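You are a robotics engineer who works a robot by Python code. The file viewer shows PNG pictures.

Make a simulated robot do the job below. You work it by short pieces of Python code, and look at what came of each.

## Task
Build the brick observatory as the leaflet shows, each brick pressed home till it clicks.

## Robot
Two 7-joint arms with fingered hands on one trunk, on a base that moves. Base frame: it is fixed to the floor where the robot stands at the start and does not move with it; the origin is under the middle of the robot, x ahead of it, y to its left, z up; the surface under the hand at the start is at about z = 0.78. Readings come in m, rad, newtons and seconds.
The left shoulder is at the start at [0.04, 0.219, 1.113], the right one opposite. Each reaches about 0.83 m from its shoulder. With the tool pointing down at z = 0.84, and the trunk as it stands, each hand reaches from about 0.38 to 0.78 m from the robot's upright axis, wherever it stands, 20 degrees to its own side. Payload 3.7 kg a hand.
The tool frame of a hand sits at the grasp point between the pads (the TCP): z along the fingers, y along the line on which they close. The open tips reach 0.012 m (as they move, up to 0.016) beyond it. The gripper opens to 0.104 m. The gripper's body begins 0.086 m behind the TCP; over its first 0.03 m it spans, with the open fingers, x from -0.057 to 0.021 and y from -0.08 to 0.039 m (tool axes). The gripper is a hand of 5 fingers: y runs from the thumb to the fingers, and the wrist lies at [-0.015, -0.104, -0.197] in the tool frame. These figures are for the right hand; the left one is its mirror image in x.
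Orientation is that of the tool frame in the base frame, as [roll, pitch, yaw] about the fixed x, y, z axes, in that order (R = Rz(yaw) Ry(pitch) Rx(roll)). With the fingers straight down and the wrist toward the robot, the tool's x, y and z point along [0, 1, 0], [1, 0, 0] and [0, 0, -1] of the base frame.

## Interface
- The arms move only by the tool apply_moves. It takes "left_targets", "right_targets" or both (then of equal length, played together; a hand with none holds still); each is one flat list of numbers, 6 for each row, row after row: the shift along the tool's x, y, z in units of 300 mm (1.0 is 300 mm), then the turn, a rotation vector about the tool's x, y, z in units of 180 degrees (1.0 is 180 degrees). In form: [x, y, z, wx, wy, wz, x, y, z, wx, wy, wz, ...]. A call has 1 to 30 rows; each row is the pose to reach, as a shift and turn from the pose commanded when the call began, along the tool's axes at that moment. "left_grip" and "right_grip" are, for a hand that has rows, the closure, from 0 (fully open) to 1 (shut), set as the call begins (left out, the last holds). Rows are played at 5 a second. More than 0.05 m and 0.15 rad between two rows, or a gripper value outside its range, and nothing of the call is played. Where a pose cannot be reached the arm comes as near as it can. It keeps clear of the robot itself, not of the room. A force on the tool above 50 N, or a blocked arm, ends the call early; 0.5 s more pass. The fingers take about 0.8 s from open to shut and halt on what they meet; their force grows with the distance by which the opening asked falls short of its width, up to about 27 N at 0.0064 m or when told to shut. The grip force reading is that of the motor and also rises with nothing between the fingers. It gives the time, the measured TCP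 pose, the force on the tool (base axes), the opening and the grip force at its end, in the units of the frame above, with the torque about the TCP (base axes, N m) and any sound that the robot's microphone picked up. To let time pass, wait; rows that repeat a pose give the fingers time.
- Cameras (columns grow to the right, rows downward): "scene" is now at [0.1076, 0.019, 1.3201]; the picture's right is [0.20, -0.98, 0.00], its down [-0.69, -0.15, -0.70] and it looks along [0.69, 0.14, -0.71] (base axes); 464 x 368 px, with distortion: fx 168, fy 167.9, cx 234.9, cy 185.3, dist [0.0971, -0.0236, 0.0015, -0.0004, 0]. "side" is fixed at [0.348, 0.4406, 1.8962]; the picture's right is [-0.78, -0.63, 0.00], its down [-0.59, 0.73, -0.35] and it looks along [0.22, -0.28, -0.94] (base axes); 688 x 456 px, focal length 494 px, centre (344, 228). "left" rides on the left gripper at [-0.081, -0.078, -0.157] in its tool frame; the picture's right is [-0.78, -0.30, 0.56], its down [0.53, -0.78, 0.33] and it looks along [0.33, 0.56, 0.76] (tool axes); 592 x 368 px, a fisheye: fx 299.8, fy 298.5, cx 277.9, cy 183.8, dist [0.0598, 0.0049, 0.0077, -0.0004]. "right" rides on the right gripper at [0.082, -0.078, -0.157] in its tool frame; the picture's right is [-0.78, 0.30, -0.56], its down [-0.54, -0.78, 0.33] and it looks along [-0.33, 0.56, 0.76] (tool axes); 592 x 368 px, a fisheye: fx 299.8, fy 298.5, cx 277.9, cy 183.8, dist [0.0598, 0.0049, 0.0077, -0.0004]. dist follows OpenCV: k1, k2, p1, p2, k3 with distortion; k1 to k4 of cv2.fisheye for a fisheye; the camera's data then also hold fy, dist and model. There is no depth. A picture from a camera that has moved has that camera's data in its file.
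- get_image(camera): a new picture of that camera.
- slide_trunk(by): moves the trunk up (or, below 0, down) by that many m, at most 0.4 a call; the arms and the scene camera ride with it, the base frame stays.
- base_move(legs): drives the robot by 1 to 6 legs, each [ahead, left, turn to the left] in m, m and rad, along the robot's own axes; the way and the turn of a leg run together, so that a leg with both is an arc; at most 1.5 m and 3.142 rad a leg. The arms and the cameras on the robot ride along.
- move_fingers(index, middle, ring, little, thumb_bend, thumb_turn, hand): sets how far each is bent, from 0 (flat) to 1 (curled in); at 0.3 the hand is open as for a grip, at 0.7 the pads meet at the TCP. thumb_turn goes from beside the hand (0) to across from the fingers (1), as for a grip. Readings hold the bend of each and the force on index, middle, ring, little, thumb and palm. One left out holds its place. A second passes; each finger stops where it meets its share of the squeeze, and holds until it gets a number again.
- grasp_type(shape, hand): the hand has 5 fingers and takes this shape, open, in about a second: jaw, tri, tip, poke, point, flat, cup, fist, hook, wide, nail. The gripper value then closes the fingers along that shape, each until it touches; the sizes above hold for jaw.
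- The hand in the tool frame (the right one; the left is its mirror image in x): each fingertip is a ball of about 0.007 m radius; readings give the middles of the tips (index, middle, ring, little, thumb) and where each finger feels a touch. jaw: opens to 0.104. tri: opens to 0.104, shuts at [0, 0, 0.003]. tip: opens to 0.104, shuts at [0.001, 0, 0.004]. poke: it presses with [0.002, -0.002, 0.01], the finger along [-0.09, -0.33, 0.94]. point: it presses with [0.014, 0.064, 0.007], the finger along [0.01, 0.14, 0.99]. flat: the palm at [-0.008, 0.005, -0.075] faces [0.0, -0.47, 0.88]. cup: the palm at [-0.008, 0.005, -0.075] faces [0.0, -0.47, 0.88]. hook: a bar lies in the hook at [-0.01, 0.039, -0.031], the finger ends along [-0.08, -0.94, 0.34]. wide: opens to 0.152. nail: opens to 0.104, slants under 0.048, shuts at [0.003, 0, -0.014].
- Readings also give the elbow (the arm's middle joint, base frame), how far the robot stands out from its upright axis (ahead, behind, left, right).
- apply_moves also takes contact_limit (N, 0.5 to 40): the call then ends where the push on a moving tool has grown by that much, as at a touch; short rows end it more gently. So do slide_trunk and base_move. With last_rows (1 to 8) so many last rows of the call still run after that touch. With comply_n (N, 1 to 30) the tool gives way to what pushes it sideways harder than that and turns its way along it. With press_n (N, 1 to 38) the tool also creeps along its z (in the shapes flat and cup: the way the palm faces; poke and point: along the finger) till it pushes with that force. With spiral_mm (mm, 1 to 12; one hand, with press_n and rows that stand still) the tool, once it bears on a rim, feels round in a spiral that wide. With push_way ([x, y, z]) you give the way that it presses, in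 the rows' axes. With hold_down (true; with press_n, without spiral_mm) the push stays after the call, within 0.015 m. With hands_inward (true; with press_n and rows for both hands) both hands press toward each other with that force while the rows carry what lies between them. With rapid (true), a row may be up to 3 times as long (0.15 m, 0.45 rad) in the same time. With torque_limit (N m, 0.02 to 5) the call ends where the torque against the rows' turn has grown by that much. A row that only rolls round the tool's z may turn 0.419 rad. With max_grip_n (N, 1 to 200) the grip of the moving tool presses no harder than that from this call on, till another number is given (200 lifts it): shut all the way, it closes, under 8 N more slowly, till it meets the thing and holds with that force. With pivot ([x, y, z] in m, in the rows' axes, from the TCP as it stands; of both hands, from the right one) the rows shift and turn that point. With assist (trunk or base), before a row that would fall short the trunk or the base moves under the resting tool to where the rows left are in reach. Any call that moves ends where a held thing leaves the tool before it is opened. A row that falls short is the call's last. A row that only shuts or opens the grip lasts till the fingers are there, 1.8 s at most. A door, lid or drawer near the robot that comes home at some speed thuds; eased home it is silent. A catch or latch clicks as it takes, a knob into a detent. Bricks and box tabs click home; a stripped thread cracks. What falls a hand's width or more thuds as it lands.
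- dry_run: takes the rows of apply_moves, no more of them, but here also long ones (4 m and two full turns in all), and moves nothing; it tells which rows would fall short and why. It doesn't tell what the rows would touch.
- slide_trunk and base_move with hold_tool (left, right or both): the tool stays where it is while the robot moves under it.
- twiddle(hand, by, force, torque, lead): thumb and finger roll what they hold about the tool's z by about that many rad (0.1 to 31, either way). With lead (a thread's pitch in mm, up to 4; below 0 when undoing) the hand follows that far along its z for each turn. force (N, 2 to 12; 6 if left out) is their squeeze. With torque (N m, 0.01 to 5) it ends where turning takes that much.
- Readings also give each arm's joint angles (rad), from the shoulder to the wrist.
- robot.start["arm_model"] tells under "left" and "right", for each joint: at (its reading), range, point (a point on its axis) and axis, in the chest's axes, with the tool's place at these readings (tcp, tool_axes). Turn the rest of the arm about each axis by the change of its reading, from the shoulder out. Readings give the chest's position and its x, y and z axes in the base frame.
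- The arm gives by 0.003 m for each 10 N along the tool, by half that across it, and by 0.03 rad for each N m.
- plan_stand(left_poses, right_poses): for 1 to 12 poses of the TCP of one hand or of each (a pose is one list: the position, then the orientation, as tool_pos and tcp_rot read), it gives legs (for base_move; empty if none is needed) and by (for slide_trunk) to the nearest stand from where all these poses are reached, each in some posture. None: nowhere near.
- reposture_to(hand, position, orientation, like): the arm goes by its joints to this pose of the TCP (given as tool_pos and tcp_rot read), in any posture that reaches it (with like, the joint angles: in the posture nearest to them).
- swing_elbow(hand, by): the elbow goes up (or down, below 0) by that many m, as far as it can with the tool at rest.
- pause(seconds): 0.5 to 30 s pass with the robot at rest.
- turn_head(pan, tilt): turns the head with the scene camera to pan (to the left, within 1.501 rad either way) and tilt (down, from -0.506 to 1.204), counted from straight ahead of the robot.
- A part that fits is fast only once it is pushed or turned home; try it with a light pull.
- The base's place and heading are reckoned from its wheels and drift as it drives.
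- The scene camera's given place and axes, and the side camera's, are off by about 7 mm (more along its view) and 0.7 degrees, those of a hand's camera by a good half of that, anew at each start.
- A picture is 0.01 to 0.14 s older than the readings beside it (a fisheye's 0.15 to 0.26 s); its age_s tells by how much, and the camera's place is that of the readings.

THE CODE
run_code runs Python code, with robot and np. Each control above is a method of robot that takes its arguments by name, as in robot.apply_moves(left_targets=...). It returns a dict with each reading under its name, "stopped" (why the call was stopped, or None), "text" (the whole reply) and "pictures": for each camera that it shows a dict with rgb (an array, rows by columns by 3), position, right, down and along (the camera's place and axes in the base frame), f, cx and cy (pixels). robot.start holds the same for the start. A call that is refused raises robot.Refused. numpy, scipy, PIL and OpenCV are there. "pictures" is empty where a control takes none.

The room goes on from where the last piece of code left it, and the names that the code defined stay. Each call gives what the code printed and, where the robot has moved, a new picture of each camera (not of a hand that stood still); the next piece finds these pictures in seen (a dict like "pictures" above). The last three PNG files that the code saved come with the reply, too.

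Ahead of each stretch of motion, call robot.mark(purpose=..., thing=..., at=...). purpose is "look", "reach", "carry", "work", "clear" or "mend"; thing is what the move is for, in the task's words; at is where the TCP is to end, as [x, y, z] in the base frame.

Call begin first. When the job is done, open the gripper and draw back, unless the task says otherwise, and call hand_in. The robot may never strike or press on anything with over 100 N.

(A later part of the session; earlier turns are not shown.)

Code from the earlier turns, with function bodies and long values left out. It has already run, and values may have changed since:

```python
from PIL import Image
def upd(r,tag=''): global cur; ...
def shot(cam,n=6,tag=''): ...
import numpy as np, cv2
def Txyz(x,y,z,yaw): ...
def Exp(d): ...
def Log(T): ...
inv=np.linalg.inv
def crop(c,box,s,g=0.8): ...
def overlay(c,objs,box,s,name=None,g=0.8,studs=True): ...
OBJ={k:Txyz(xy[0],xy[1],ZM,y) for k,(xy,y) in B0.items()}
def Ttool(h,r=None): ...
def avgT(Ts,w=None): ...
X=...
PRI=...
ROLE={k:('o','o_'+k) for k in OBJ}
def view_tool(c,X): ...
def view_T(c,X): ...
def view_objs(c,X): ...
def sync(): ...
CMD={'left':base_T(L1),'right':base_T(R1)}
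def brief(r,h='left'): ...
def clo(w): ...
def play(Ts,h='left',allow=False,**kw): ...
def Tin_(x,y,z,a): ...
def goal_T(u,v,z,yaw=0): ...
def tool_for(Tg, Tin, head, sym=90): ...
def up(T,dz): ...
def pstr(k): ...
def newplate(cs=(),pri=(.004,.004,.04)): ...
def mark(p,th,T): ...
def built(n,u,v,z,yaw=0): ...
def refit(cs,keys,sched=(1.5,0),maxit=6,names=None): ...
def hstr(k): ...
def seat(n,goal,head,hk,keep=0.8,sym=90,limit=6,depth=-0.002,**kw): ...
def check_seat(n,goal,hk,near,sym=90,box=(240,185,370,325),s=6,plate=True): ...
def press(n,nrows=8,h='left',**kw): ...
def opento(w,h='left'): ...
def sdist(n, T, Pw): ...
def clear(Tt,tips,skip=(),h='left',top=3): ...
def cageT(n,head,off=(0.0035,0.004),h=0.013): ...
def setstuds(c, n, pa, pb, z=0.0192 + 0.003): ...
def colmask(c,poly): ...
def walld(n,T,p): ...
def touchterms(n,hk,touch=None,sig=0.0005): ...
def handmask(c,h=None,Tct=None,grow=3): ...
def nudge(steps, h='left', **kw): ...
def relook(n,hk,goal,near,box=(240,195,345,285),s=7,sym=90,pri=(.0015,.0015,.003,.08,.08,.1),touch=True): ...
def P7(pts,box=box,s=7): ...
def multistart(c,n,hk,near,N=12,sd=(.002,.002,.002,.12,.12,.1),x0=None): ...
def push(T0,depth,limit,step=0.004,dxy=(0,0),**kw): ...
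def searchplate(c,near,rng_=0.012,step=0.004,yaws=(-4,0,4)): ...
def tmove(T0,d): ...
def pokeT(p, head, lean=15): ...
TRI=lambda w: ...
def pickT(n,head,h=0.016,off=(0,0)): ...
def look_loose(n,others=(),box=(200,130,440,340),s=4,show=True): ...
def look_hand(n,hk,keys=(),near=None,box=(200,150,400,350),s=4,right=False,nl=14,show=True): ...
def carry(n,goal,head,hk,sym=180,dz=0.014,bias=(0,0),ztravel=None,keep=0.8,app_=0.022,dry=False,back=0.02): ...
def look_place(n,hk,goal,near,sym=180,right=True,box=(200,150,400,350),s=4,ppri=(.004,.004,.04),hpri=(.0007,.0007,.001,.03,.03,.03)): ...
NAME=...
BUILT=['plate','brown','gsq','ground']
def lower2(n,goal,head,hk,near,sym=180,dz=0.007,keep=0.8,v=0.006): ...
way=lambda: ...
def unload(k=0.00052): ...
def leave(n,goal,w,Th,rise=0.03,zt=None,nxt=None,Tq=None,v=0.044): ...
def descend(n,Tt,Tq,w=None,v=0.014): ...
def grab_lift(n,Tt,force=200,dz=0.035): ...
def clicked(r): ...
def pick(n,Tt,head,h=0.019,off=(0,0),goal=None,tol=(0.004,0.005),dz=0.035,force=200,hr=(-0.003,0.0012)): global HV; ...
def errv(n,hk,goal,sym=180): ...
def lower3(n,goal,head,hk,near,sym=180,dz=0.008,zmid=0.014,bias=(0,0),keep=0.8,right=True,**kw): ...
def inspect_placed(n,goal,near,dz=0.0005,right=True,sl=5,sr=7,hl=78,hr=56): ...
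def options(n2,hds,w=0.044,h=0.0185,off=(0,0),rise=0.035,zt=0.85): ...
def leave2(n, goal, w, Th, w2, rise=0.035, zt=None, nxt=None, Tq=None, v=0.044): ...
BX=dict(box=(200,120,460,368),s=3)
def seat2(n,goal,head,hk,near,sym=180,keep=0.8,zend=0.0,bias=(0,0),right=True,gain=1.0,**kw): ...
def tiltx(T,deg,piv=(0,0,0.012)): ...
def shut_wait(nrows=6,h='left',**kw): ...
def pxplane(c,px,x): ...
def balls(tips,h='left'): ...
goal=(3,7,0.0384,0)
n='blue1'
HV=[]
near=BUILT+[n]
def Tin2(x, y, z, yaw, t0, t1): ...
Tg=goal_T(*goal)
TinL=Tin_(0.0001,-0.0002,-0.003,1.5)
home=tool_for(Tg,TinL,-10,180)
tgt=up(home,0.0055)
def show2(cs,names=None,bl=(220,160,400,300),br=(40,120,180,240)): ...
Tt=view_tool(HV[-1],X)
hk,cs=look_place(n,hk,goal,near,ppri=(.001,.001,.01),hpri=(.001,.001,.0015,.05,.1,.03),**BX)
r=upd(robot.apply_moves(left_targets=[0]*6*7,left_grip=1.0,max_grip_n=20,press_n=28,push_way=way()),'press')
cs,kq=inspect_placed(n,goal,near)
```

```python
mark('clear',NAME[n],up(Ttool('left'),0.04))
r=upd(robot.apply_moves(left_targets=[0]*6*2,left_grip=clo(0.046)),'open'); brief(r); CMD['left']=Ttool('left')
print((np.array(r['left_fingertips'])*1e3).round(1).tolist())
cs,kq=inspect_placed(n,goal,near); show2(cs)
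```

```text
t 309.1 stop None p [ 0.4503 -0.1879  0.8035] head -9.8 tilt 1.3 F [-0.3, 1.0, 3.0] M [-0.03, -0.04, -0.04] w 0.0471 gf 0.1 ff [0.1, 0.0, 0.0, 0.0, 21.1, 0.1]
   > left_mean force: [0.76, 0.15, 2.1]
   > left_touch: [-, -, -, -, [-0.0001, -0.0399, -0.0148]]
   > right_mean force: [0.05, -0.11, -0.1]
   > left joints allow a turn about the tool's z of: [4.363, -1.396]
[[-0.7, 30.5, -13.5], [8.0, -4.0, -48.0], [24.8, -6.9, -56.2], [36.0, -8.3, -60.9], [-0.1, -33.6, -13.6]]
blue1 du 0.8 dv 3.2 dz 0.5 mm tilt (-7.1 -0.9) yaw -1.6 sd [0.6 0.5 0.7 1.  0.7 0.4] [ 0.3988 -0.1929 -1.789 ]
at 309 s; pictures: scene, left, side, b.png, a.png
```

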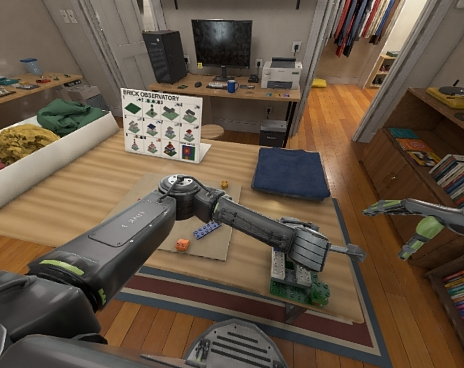

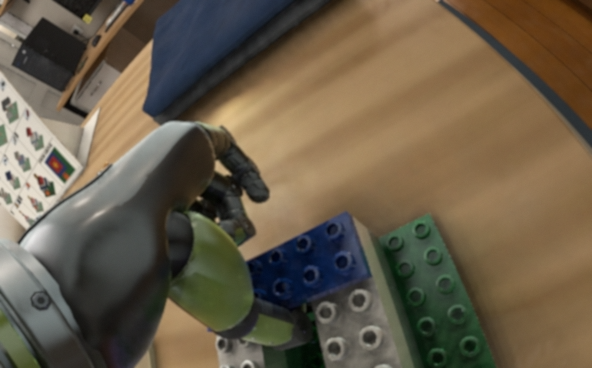

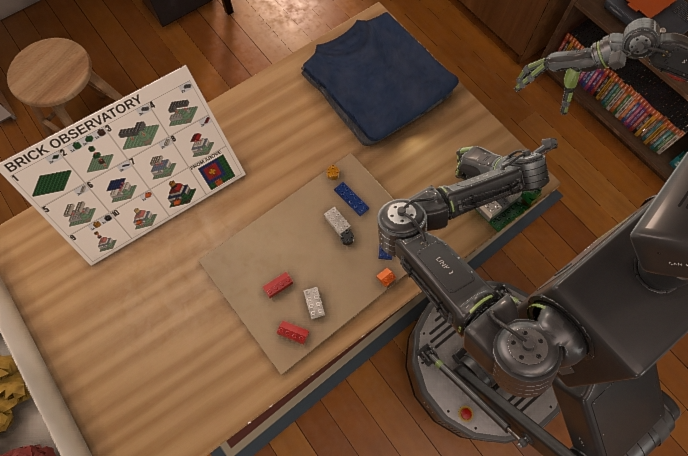

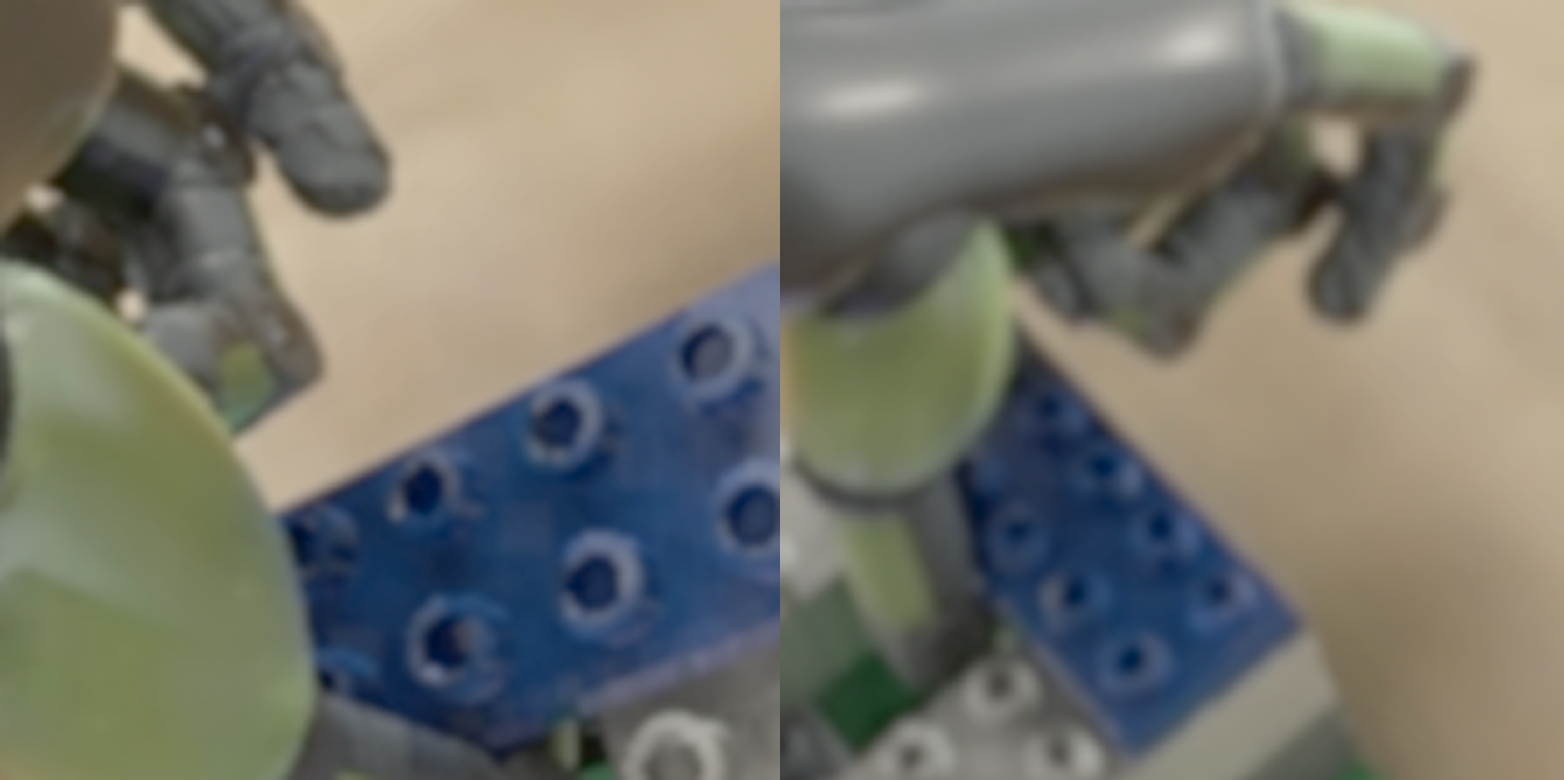

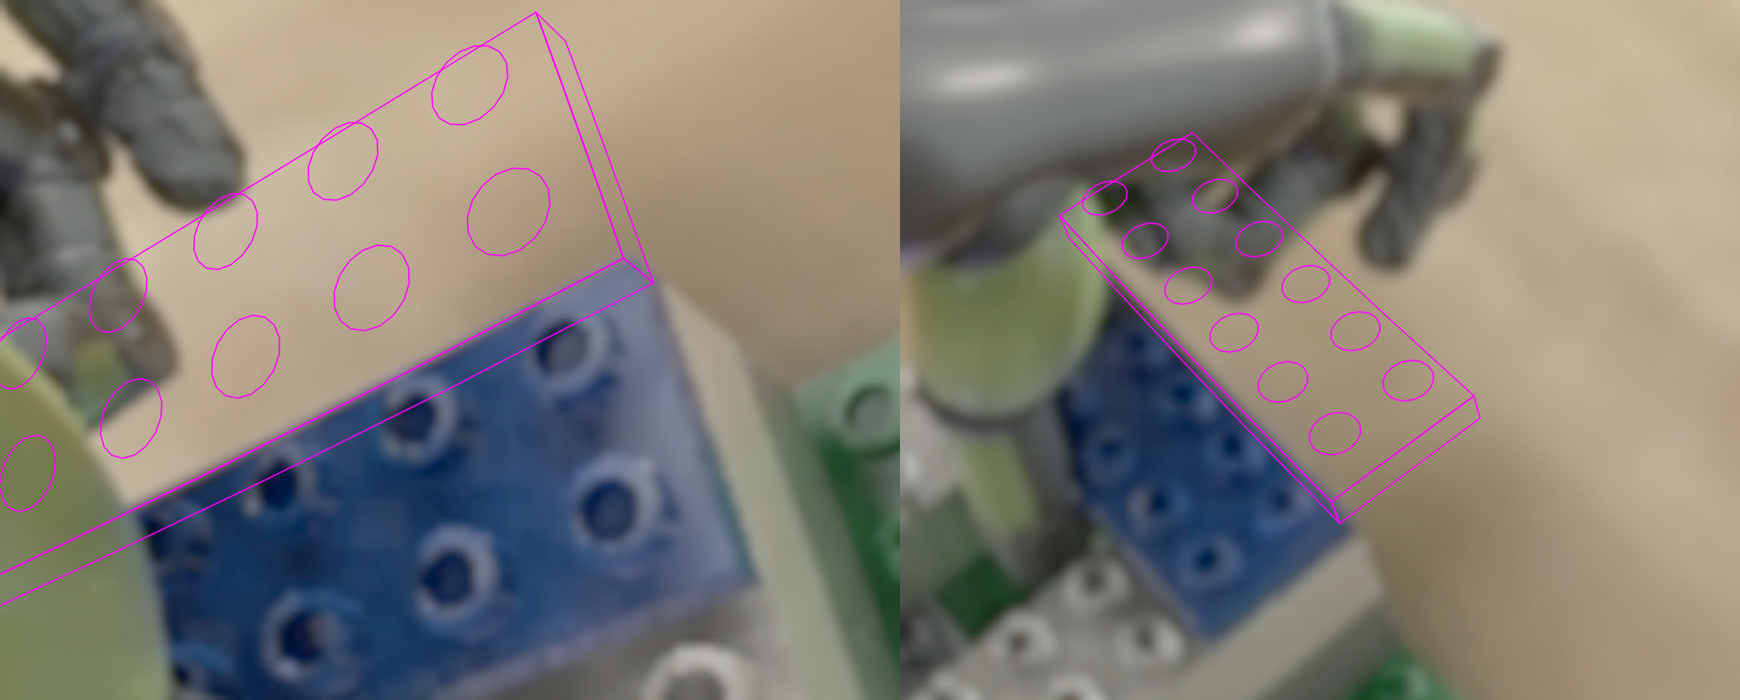

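```python
built(n,*goal)
if n not in BUILT: BUILT.append(n)
kp=ROLE['plate'][1]; print(X[kp])
X[kp][:2]+=OBJ['plate'][:2,1]*-0.030; sync()
kp=newplate(pri=(.01,.01,.1))
for cc in cs: X['v_%d'%cc['id']][:]=0
refit(cs,[kp],(3,2,1.5,1,0.5,0),6,names=BUILT)
print(X[kp],np.degrees(X[kp][2]),[{m:round(float(o['chi']),1) for m,o in cc['obs'].items() if 'chi' in o} for cc in cs],[X['v_%d'%cc['id']] for cc in cs])
a=overlay(cs[0],[o for o in view_objs(cs[0],X) if o[0] in (n,'w6N','w6F','plate')],(200,170,520,368),4,g=0.55)
b=overlay(cs[1],[o for o in view_objs(cs[1],X) if o[0] in (n,'w6N','w6F','plate')],(0,130,220,368),5,g=0.55,studs=False)
Image.fromarray(a).save('a.png'); Image.fromarray(b).save('b.png')
```

```text
[ 0.3988 -0.1929 -1.789 ]
[ 0.3695 -0.1865 -1.789 ] -102.5001825410449 [{'greyFL': 0.8, 'w6N': 0.9, 'blue1': 0.7, 'greyR': 1.3, 'plate': 1.0, 'greyL': 0.6, 'w6F': 0.7}, {'greyFL': 0.7, 'greyM': 0.4, 'gsq': 0.6, 'w6N': 1.2, 'blue1': 0.9, 'brown': 0.4, 'ground': 0.5, 'greyR': 0.7, 'plate': 0.8, 'greyL': 0.6}] [array([ 0.0005,  0.0018,  0.0006, -0.0091, -0.0003, -0.0154]), array([ 0.0001,  0.0001, -0.0001, -0.0003, -0.0001, -0.001 ])]
at 309 s; pictures: a.png, b.png
```

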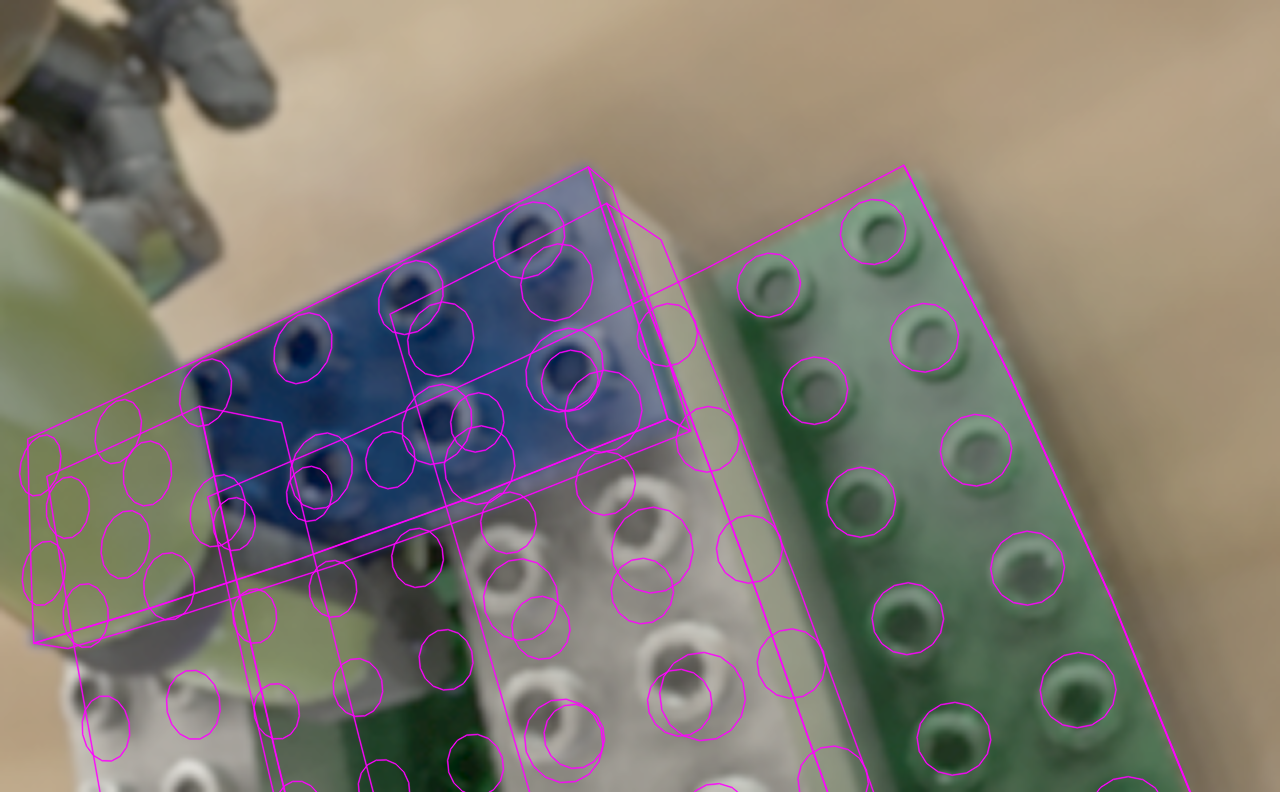

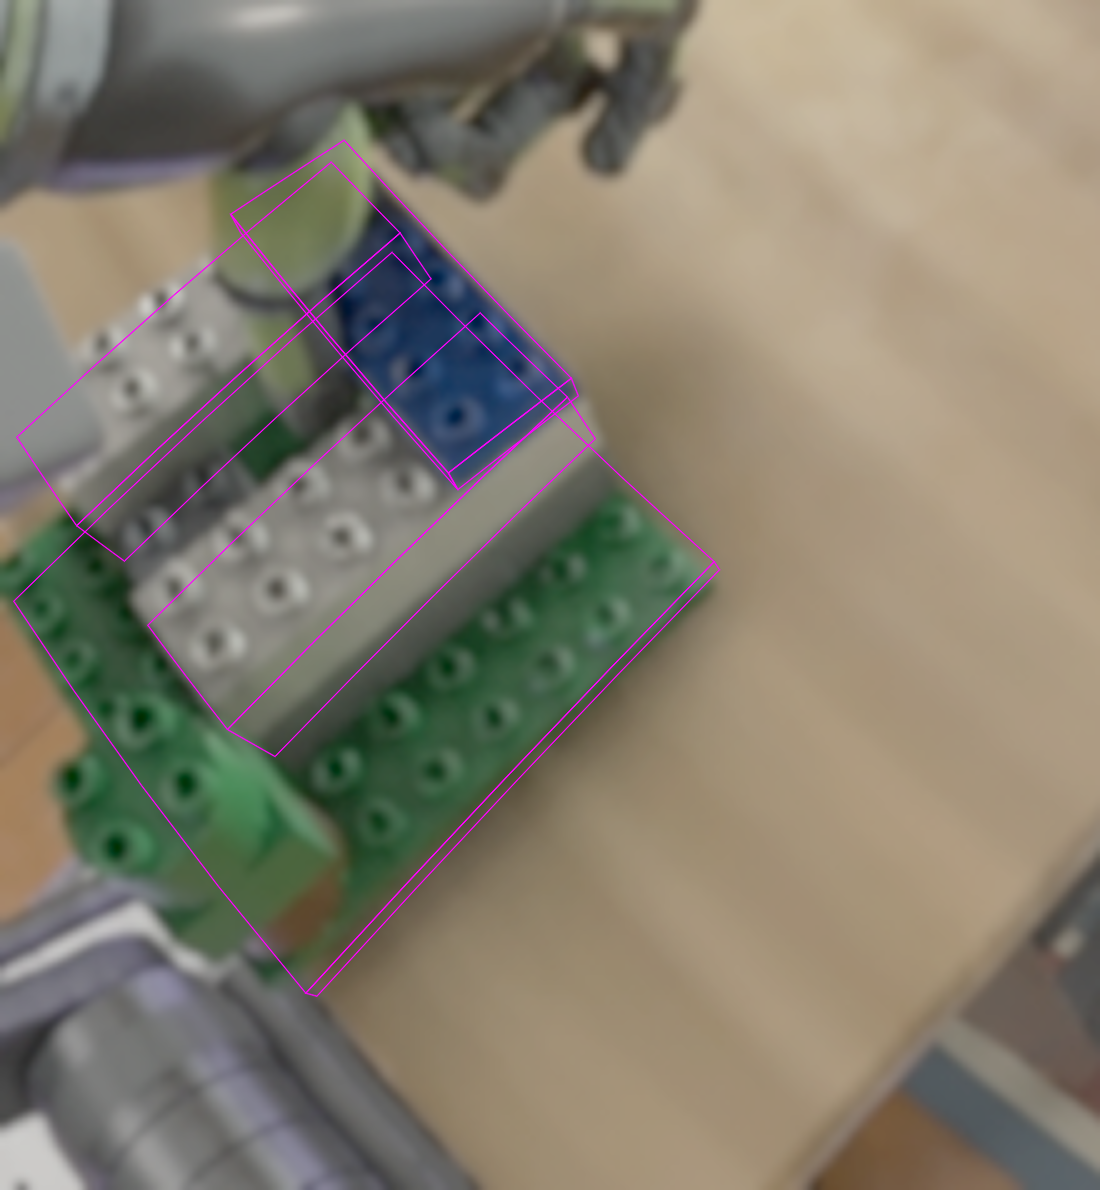

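```python
res=[]
for cc in cs:
    kv='v_%d'%cc['id']; PRI[kv]=[.03]*3+[.2]*3
    for it in range(3): refit([cc],[],(3,2,1.5,1,0.5,0),6,names=BUILT)
    Tm=view_T(cc,{**X,kv:np.zeros(6)})@inv(view_T(cc,X))@OBJ['plate']
    E=inv(OBJ['plate'])@Tm; print(cc['cam'],Tm[:3,3],'rel',Log(E)[:3]*1e3,np.degrees(Log(E)[3:]),{m:round(float(o['chi']),1) for m,o in cc['obs'].items() if 'chi' in o}); res.append(Tm)
a=overlay(cs[0],[o for o in view_objs(cs[0],X) if o[0] in (n,'w6N','w6F','plate')],(200,170,520,368),4,g=0.55)
b=overlay(cs[1],[o for o in view_objs(cs[1],X) if o[0] in (n,'w6N','w6F','plate','ground')],(0,130,220,368),5,g=0.55,studs=False)
Image.fromarray(a).save('a.png'); Image.fromarray(b).save('b.png')
sd_=shot('side',8); sc_=shot('scene',8)
Image.fromarray(np.hstack([crop(sd_,(430,120,580,250),6,0.6),crop(sc_,(240,210,370,340),6,0.6)])).save('c.png')
```

```text
left [ 0.3666 -0.1846  0.785 ] rel [-1.1741 -3.1429  2.9134] [-1.7638 -0.587  -2.0984] {'greyFL': 1.0, 'w6N': 0.6, 'blue1': 1.1, 'greyR': 1.0, 'plate': 0.6, 'greyL': 0.5, 'w6F': 0.7}
right [ 0.3677 -0.1823  0.7806] rel [-3.6192 -2.6551 -1.4932] [-4.717  -0.7642 -1.459 ] {'greyFL': 0.5, 'gsq': 0.7, 'w6N': 1.4, 'blue1': 1.2, 'brown': 0.4, 'ground': 0.6, 'greyR': 0.5, 'plate': 0.4, 'greyM': 0.5, 'greyL': 0.5}
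at 309 s; pictures: a.png, b.png, c.png
```

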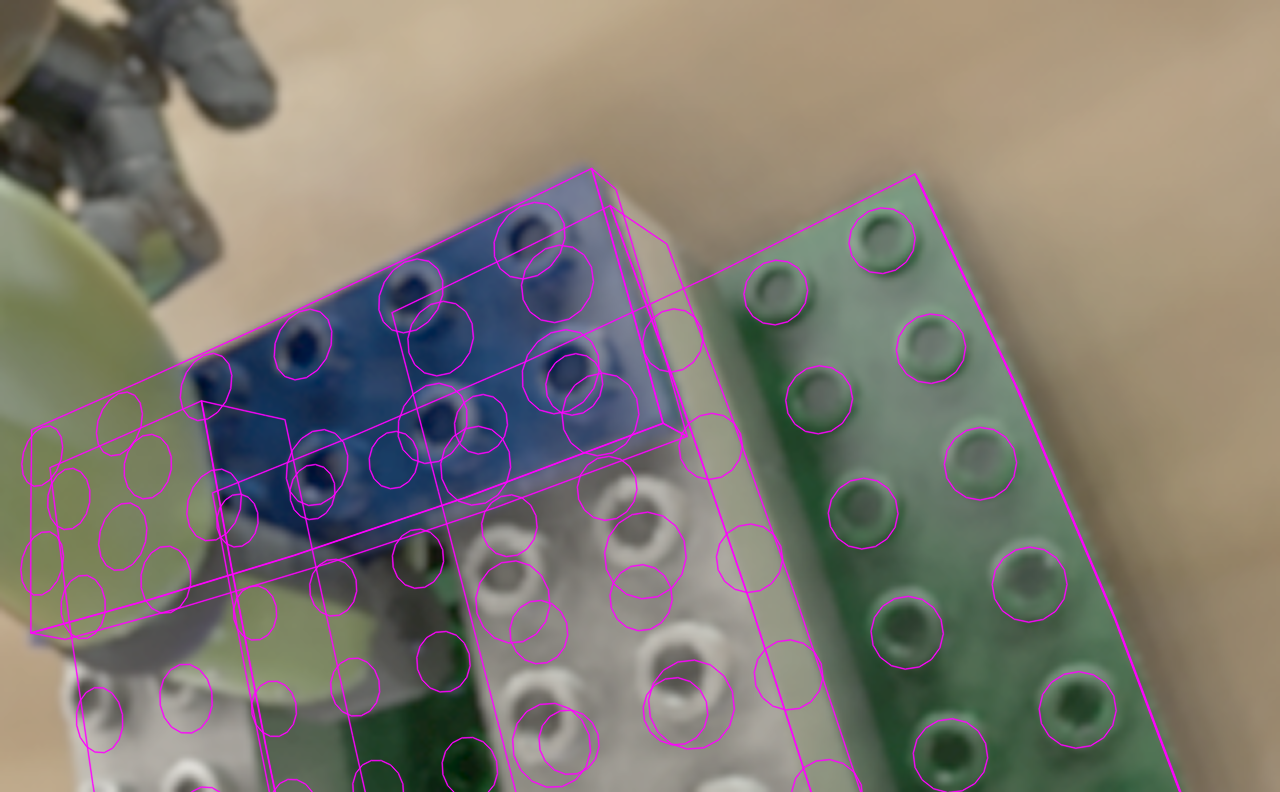

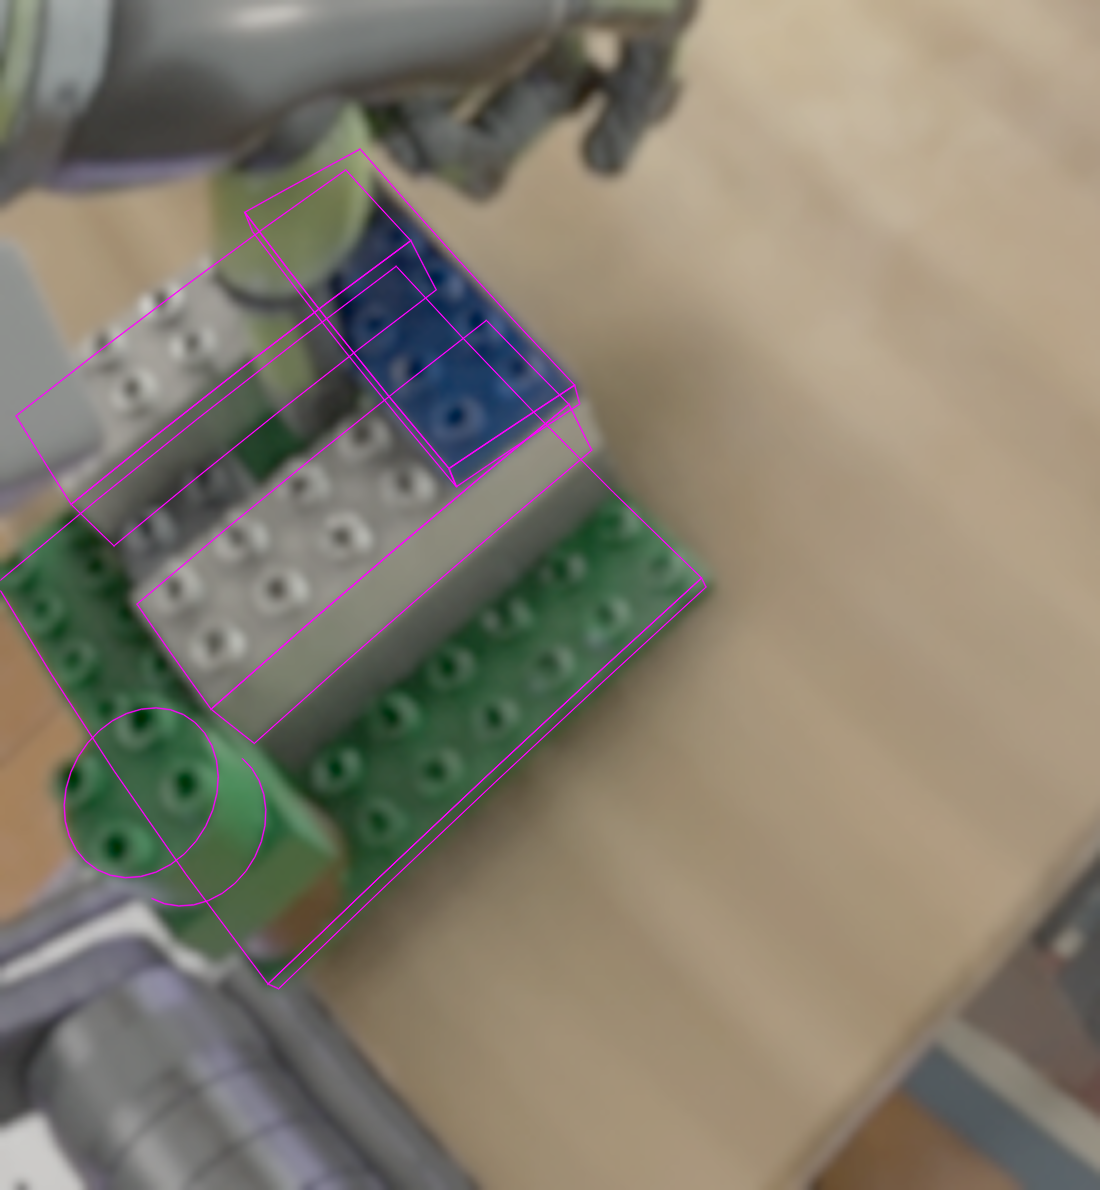

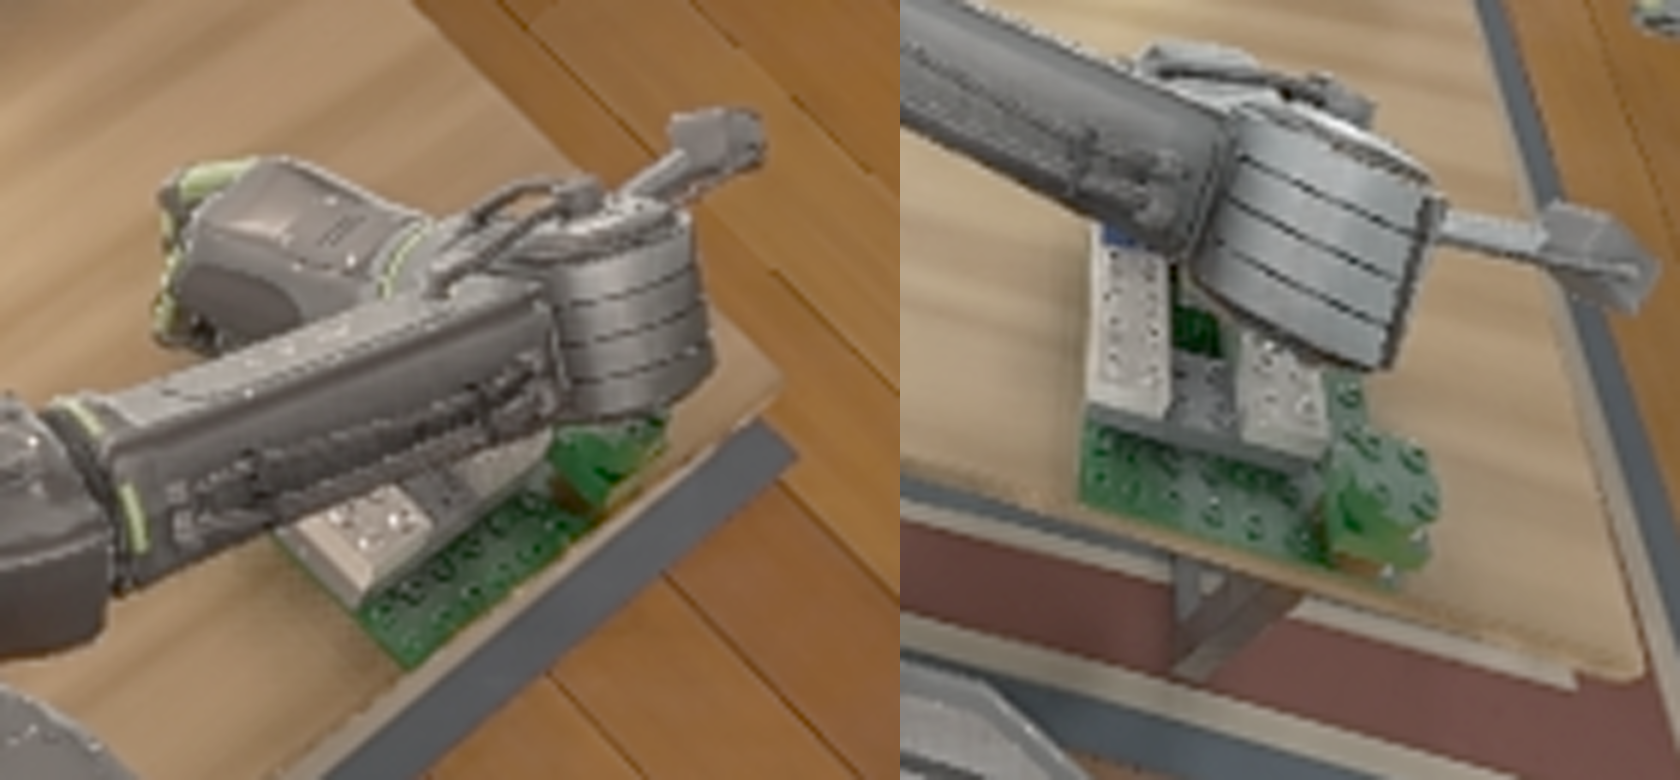

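```python
def fit6(cc,starts,names):
    kv='v_%d'%cc['id']; PRI[kv]=[.03]*3+[.3]*3; out=[]; Tp=OBJ['plate']
    for D in starts:
        # D: motion of the model in the base frame
        X[kv][:]=Log(inv(cc['Tb'])@inv(D)@cc['Tb'])
        refit([cc],[],(2,1.5,1,0.5,0),4,names=names)
        Tm=view_T(cc,{**X,kv:np.zeros(6)})@inv(view_T(cc,X))@Tp
        cst=np.mean([o['cost'] for m,o in cc['obs'].items() if m in names])
        out.append((cst,X[kv].copy(),Tm))
        E=inv(Tp)@Tm; print(cc['cam'],'%.3f'%cst,Tm[:3,3],(E[:3,3]*1e3).round(1),np.degrees(Log(E)[3:]).round(1))
    out.sort(key=lambda t:t[0]); X[kv][:]=out[0][1]; return out[0][2]
Tp=OBJ['plate'].copy(); print(Tp[:3,3])
piv=Tp@Txyz(0,0.048,0.045,0)
starts=[piv@Exp(np.r_[0,0,dz,np.radians(a),0,0])@inv(piv) for a in (-5,-9,-13) for dz in (0,0.003)]
res=[fit6(cc,starts,BUILT) for cc in cs]
a=overlay(cs[0],[o for o in view_objs(cs[0],X) if o[0] in (n,'w6N','w6F','plate')],(200,170,520,368),4,g=0.55)
b=overlay(cs[1],[o for o in view_objs(cs[1],X) if o[0] in (n,'w6N','w6F','plate','ground')],(0,130,220,368),5,g=0.55,studs=True)
Image.fromarray(a).save('a.png'); Image.fromarray(b).save('b.png')
```

```text
[ 0.3695 -0.1865  0.7821]
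left 0.821 [ 0.3657 -0.185   0.7867] [-0.6 -4.   4.6] [-6.9 -1.1 -1.1]
left 0.823 [ 0.3662 -0.1851  0.7882] [-0.6 -3.4  6.1] [-6.2 -0.6 -1.5]
left 0.799 [ 0.3643 -0.1847  0.7886] [-0.6 -5.4  6.5] [-8.6 -0.5 -1. ]
left 0.811 [ 0.3649 -0.1848  0.7876] [-0.6 -4.8  5.5] [-7.8 -0.8 -0.9]
left 0.764 [ 0.3627 -0.1843  0.7911] [-0.7 -7.1  9. ] [-10.6   0.2  -0.9]
left 0.813 [ 0.362  -0.1848  0.7924] [ 0.  -7.6 10.3] [-12.3  -1.1  -0.6]
right 0.635 [ 0.3676 -0.1823  0.7808] [-3.6 -2.7 -1.3] [-4.7 -0.7 -1.4]
right 0.630 [ 0.3676 -0.1822  0.7804] [-3.8 -2.7 -1.7] [-4.6 -0.8 -1.4]
right 0.624 [ 0.3675 -0.1826  0.7814] [-3.4 -2.8 -0.7] [-5.  -0.6 -1.4]
right 0.618 [ 0.3676 -0.1819  0.7814] [-4.1 -2.8 -0.7] [-4.9 -0.2 -1.3]
right 0.750 [ 0.366  -0.1812  0.7806] [-4.3 -4.5 -1.5] [-8.4 -2.5 -1.2]
right 0.857 [ 0.3661 -0.1749  0.7832] [-10.6  -5.7   1.1] [-9.7  2.  -1. ]
at 309 s; pictures: a.png, b.png
```

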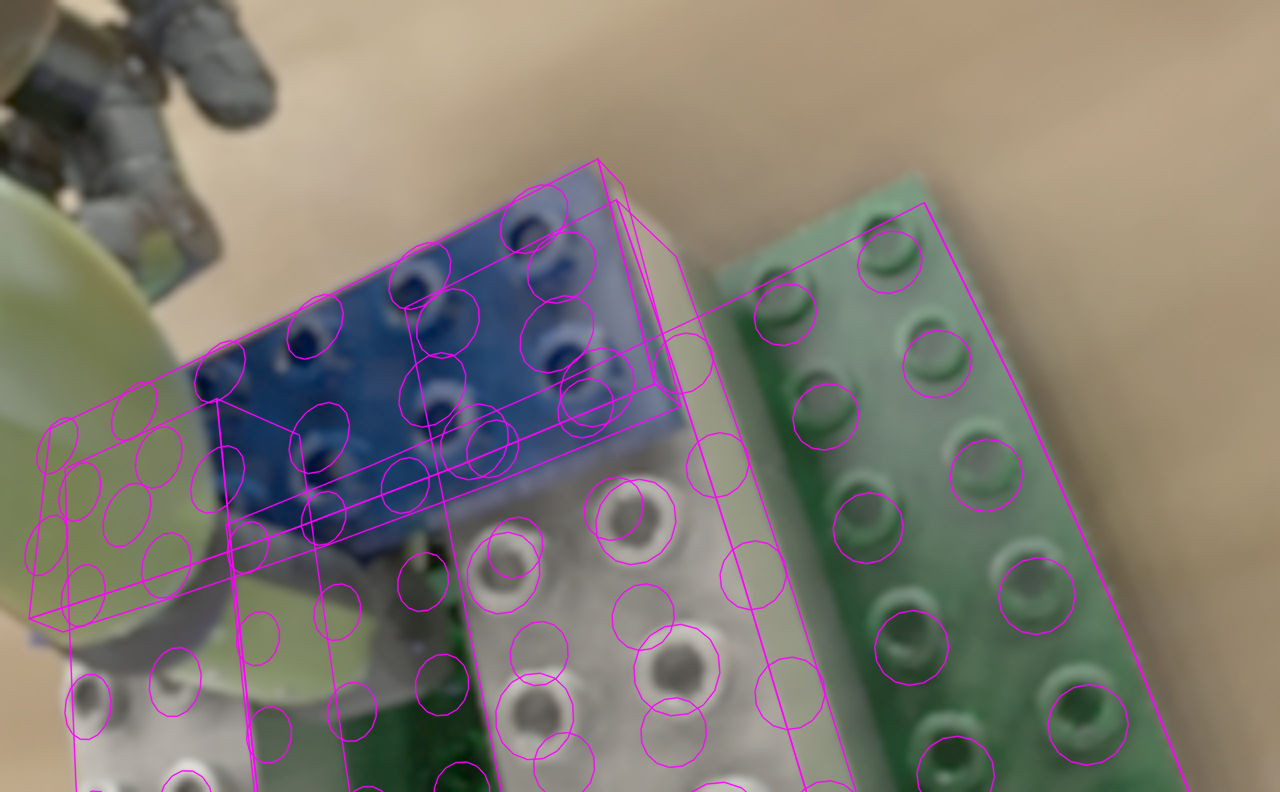

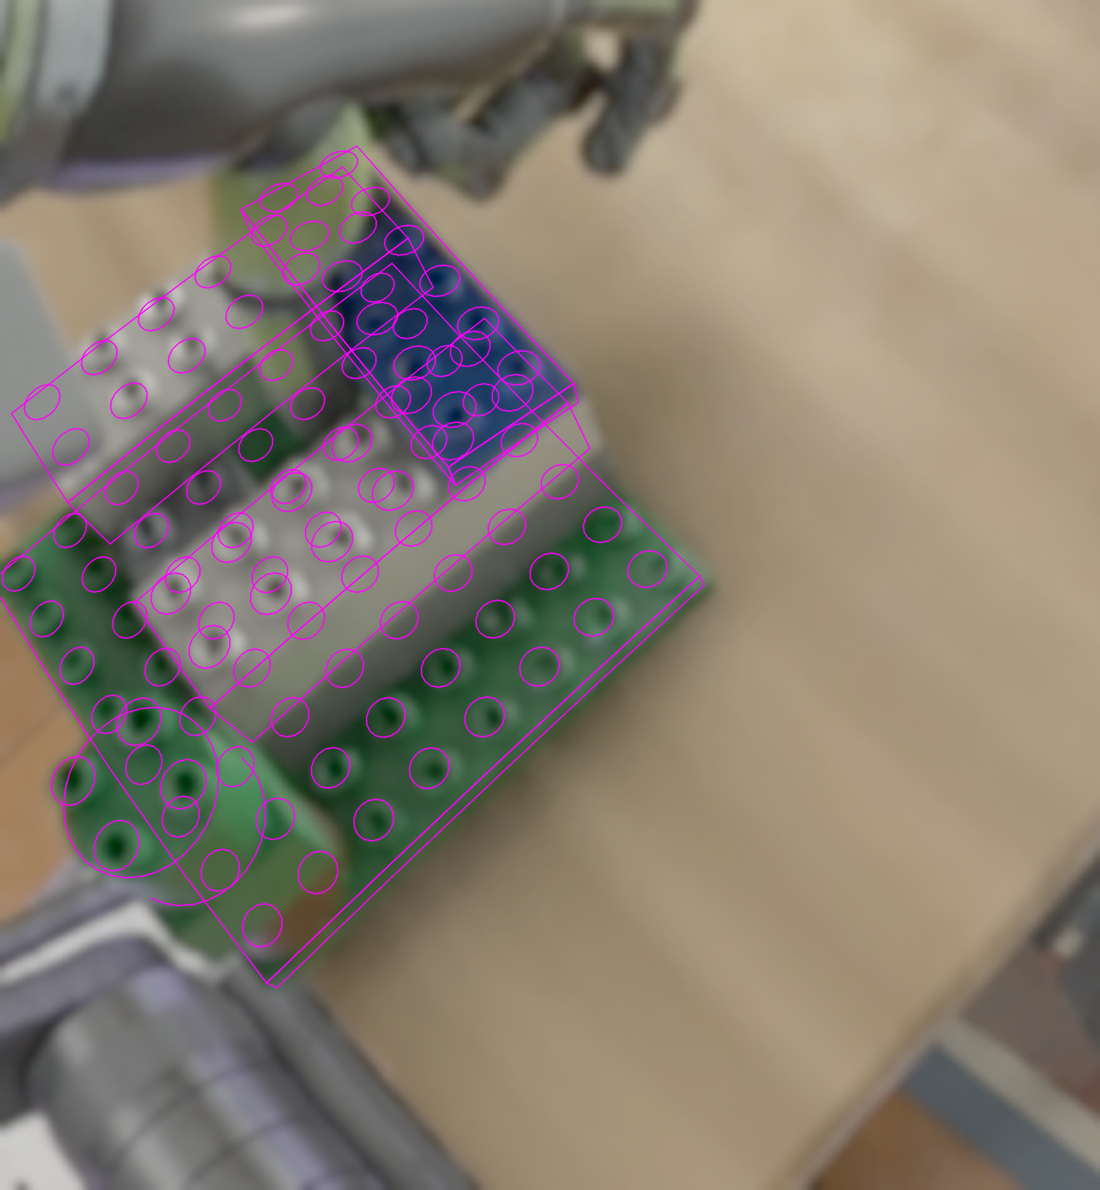

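```python
for cc in cs: cc['objs']=dict(ROLE); cc['obs']={}
starts=[piv@Exp(np.r_[0,0,dz,np.radians(a),0,0])@inv(piv) for a in (-3,-6,-9) for dz in (0,0.003)]
res=[fit6(cc,starts,BUILT) for cc in cs]
print([{m:round(float(o['chi']),1) for m,o in cc['obs'].items() if 'chi' in o} for cc in cs])
a=overlay(cs[0],[o for o in view_objs(cs[0],X) if o[0] in (n,'w6N','w6F','plate')],(200,170,520,368),4,g=0.55)
b=overlay(cs[1],[o for o in view_objs(cs[1],X) if o[0] in (n,'w6N','w6F','plate','ground')],(0,130,220,368),5,g=0.55,studs=True)
Image.fromarray(a).save('a.png'); Image.fromarray(b).save('b.png')
```

```text
left 0.696 [ 0.3666 -0.1851  0.7889] [-0.7 -3.1  6.8] [-5.9 -0.2 -1.8]
left 0.690 [ 0.3666 -0.1851  0.7889] [-0.7 -3.1  6.8] [-5.9 -0.2 -1.8]
left 0.689 [ 0.3665 -0.1851  0.789 ] [-0.7 -3.1  6.9] [-5.9 -0.2 -1.8]
left 0.690 [ 0.3665 -0.1851  0.789 ] [-0.7 -3.1  6.9] [-5.9 -0.1 -1.8]
left 0.690 [ 0.3664 -0.1851  0.7892] [-0.7 -3.3  7.1] [-6.2 -0.1 -1.7]
left 0.685 [ 0.3665 -0.1851  0.7891] [-0.7 -3.2  7. ] [-6.  -0.2 -1.8]
right 0.481 [ 0.3687 -0.1855  0.7871] [-0.8 -1.   5. ] [-5.4  0.8 -2. ]
right 0.476 [ 0.3688 -0.1855  0.787 ] [-0.8 -0.8  4.9] [-5.3  0.7 -2.1]
right 0.474 [ 0.3687 -0.1857  0.7875] [-0.6 -0.9  5.4] [-5.4  0.8 -2. ]
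right 0.494 [ 0.3687 -0.1854  0.7873] [-0.9 -0.9  5.2] [-5.4  0.9 -2. ]
right 0.467 [ 0.3686 -0.186   0.7881] [-0.2 -1.   6. ] [-5.5  0.7 -1.9]
right 0.468 [ 0.3686 -0.1858  0.7878] [-0.4 -0.9  5.7] [-5.4  0.7 -1.9]
[{'greyFL': 0.6, 'w6F': 0.3, 'greyL': 0.6, 'w6N': 0.6, 'blue1': 1.0, 'greyR': 0.6, 'plate': 0.5}, {'greyFL': 0.3, 'gsq': 0.5, 'w6N': 0.6, 'blue1': 0.7, 'brown': 0.7, 'ground': 0.3, 'greyR': 0.4, 'plate': 0.7, 'greyM': 0.7, 'greyL': 0.3}]
at 309 s; pictures: a.png, b.png
```

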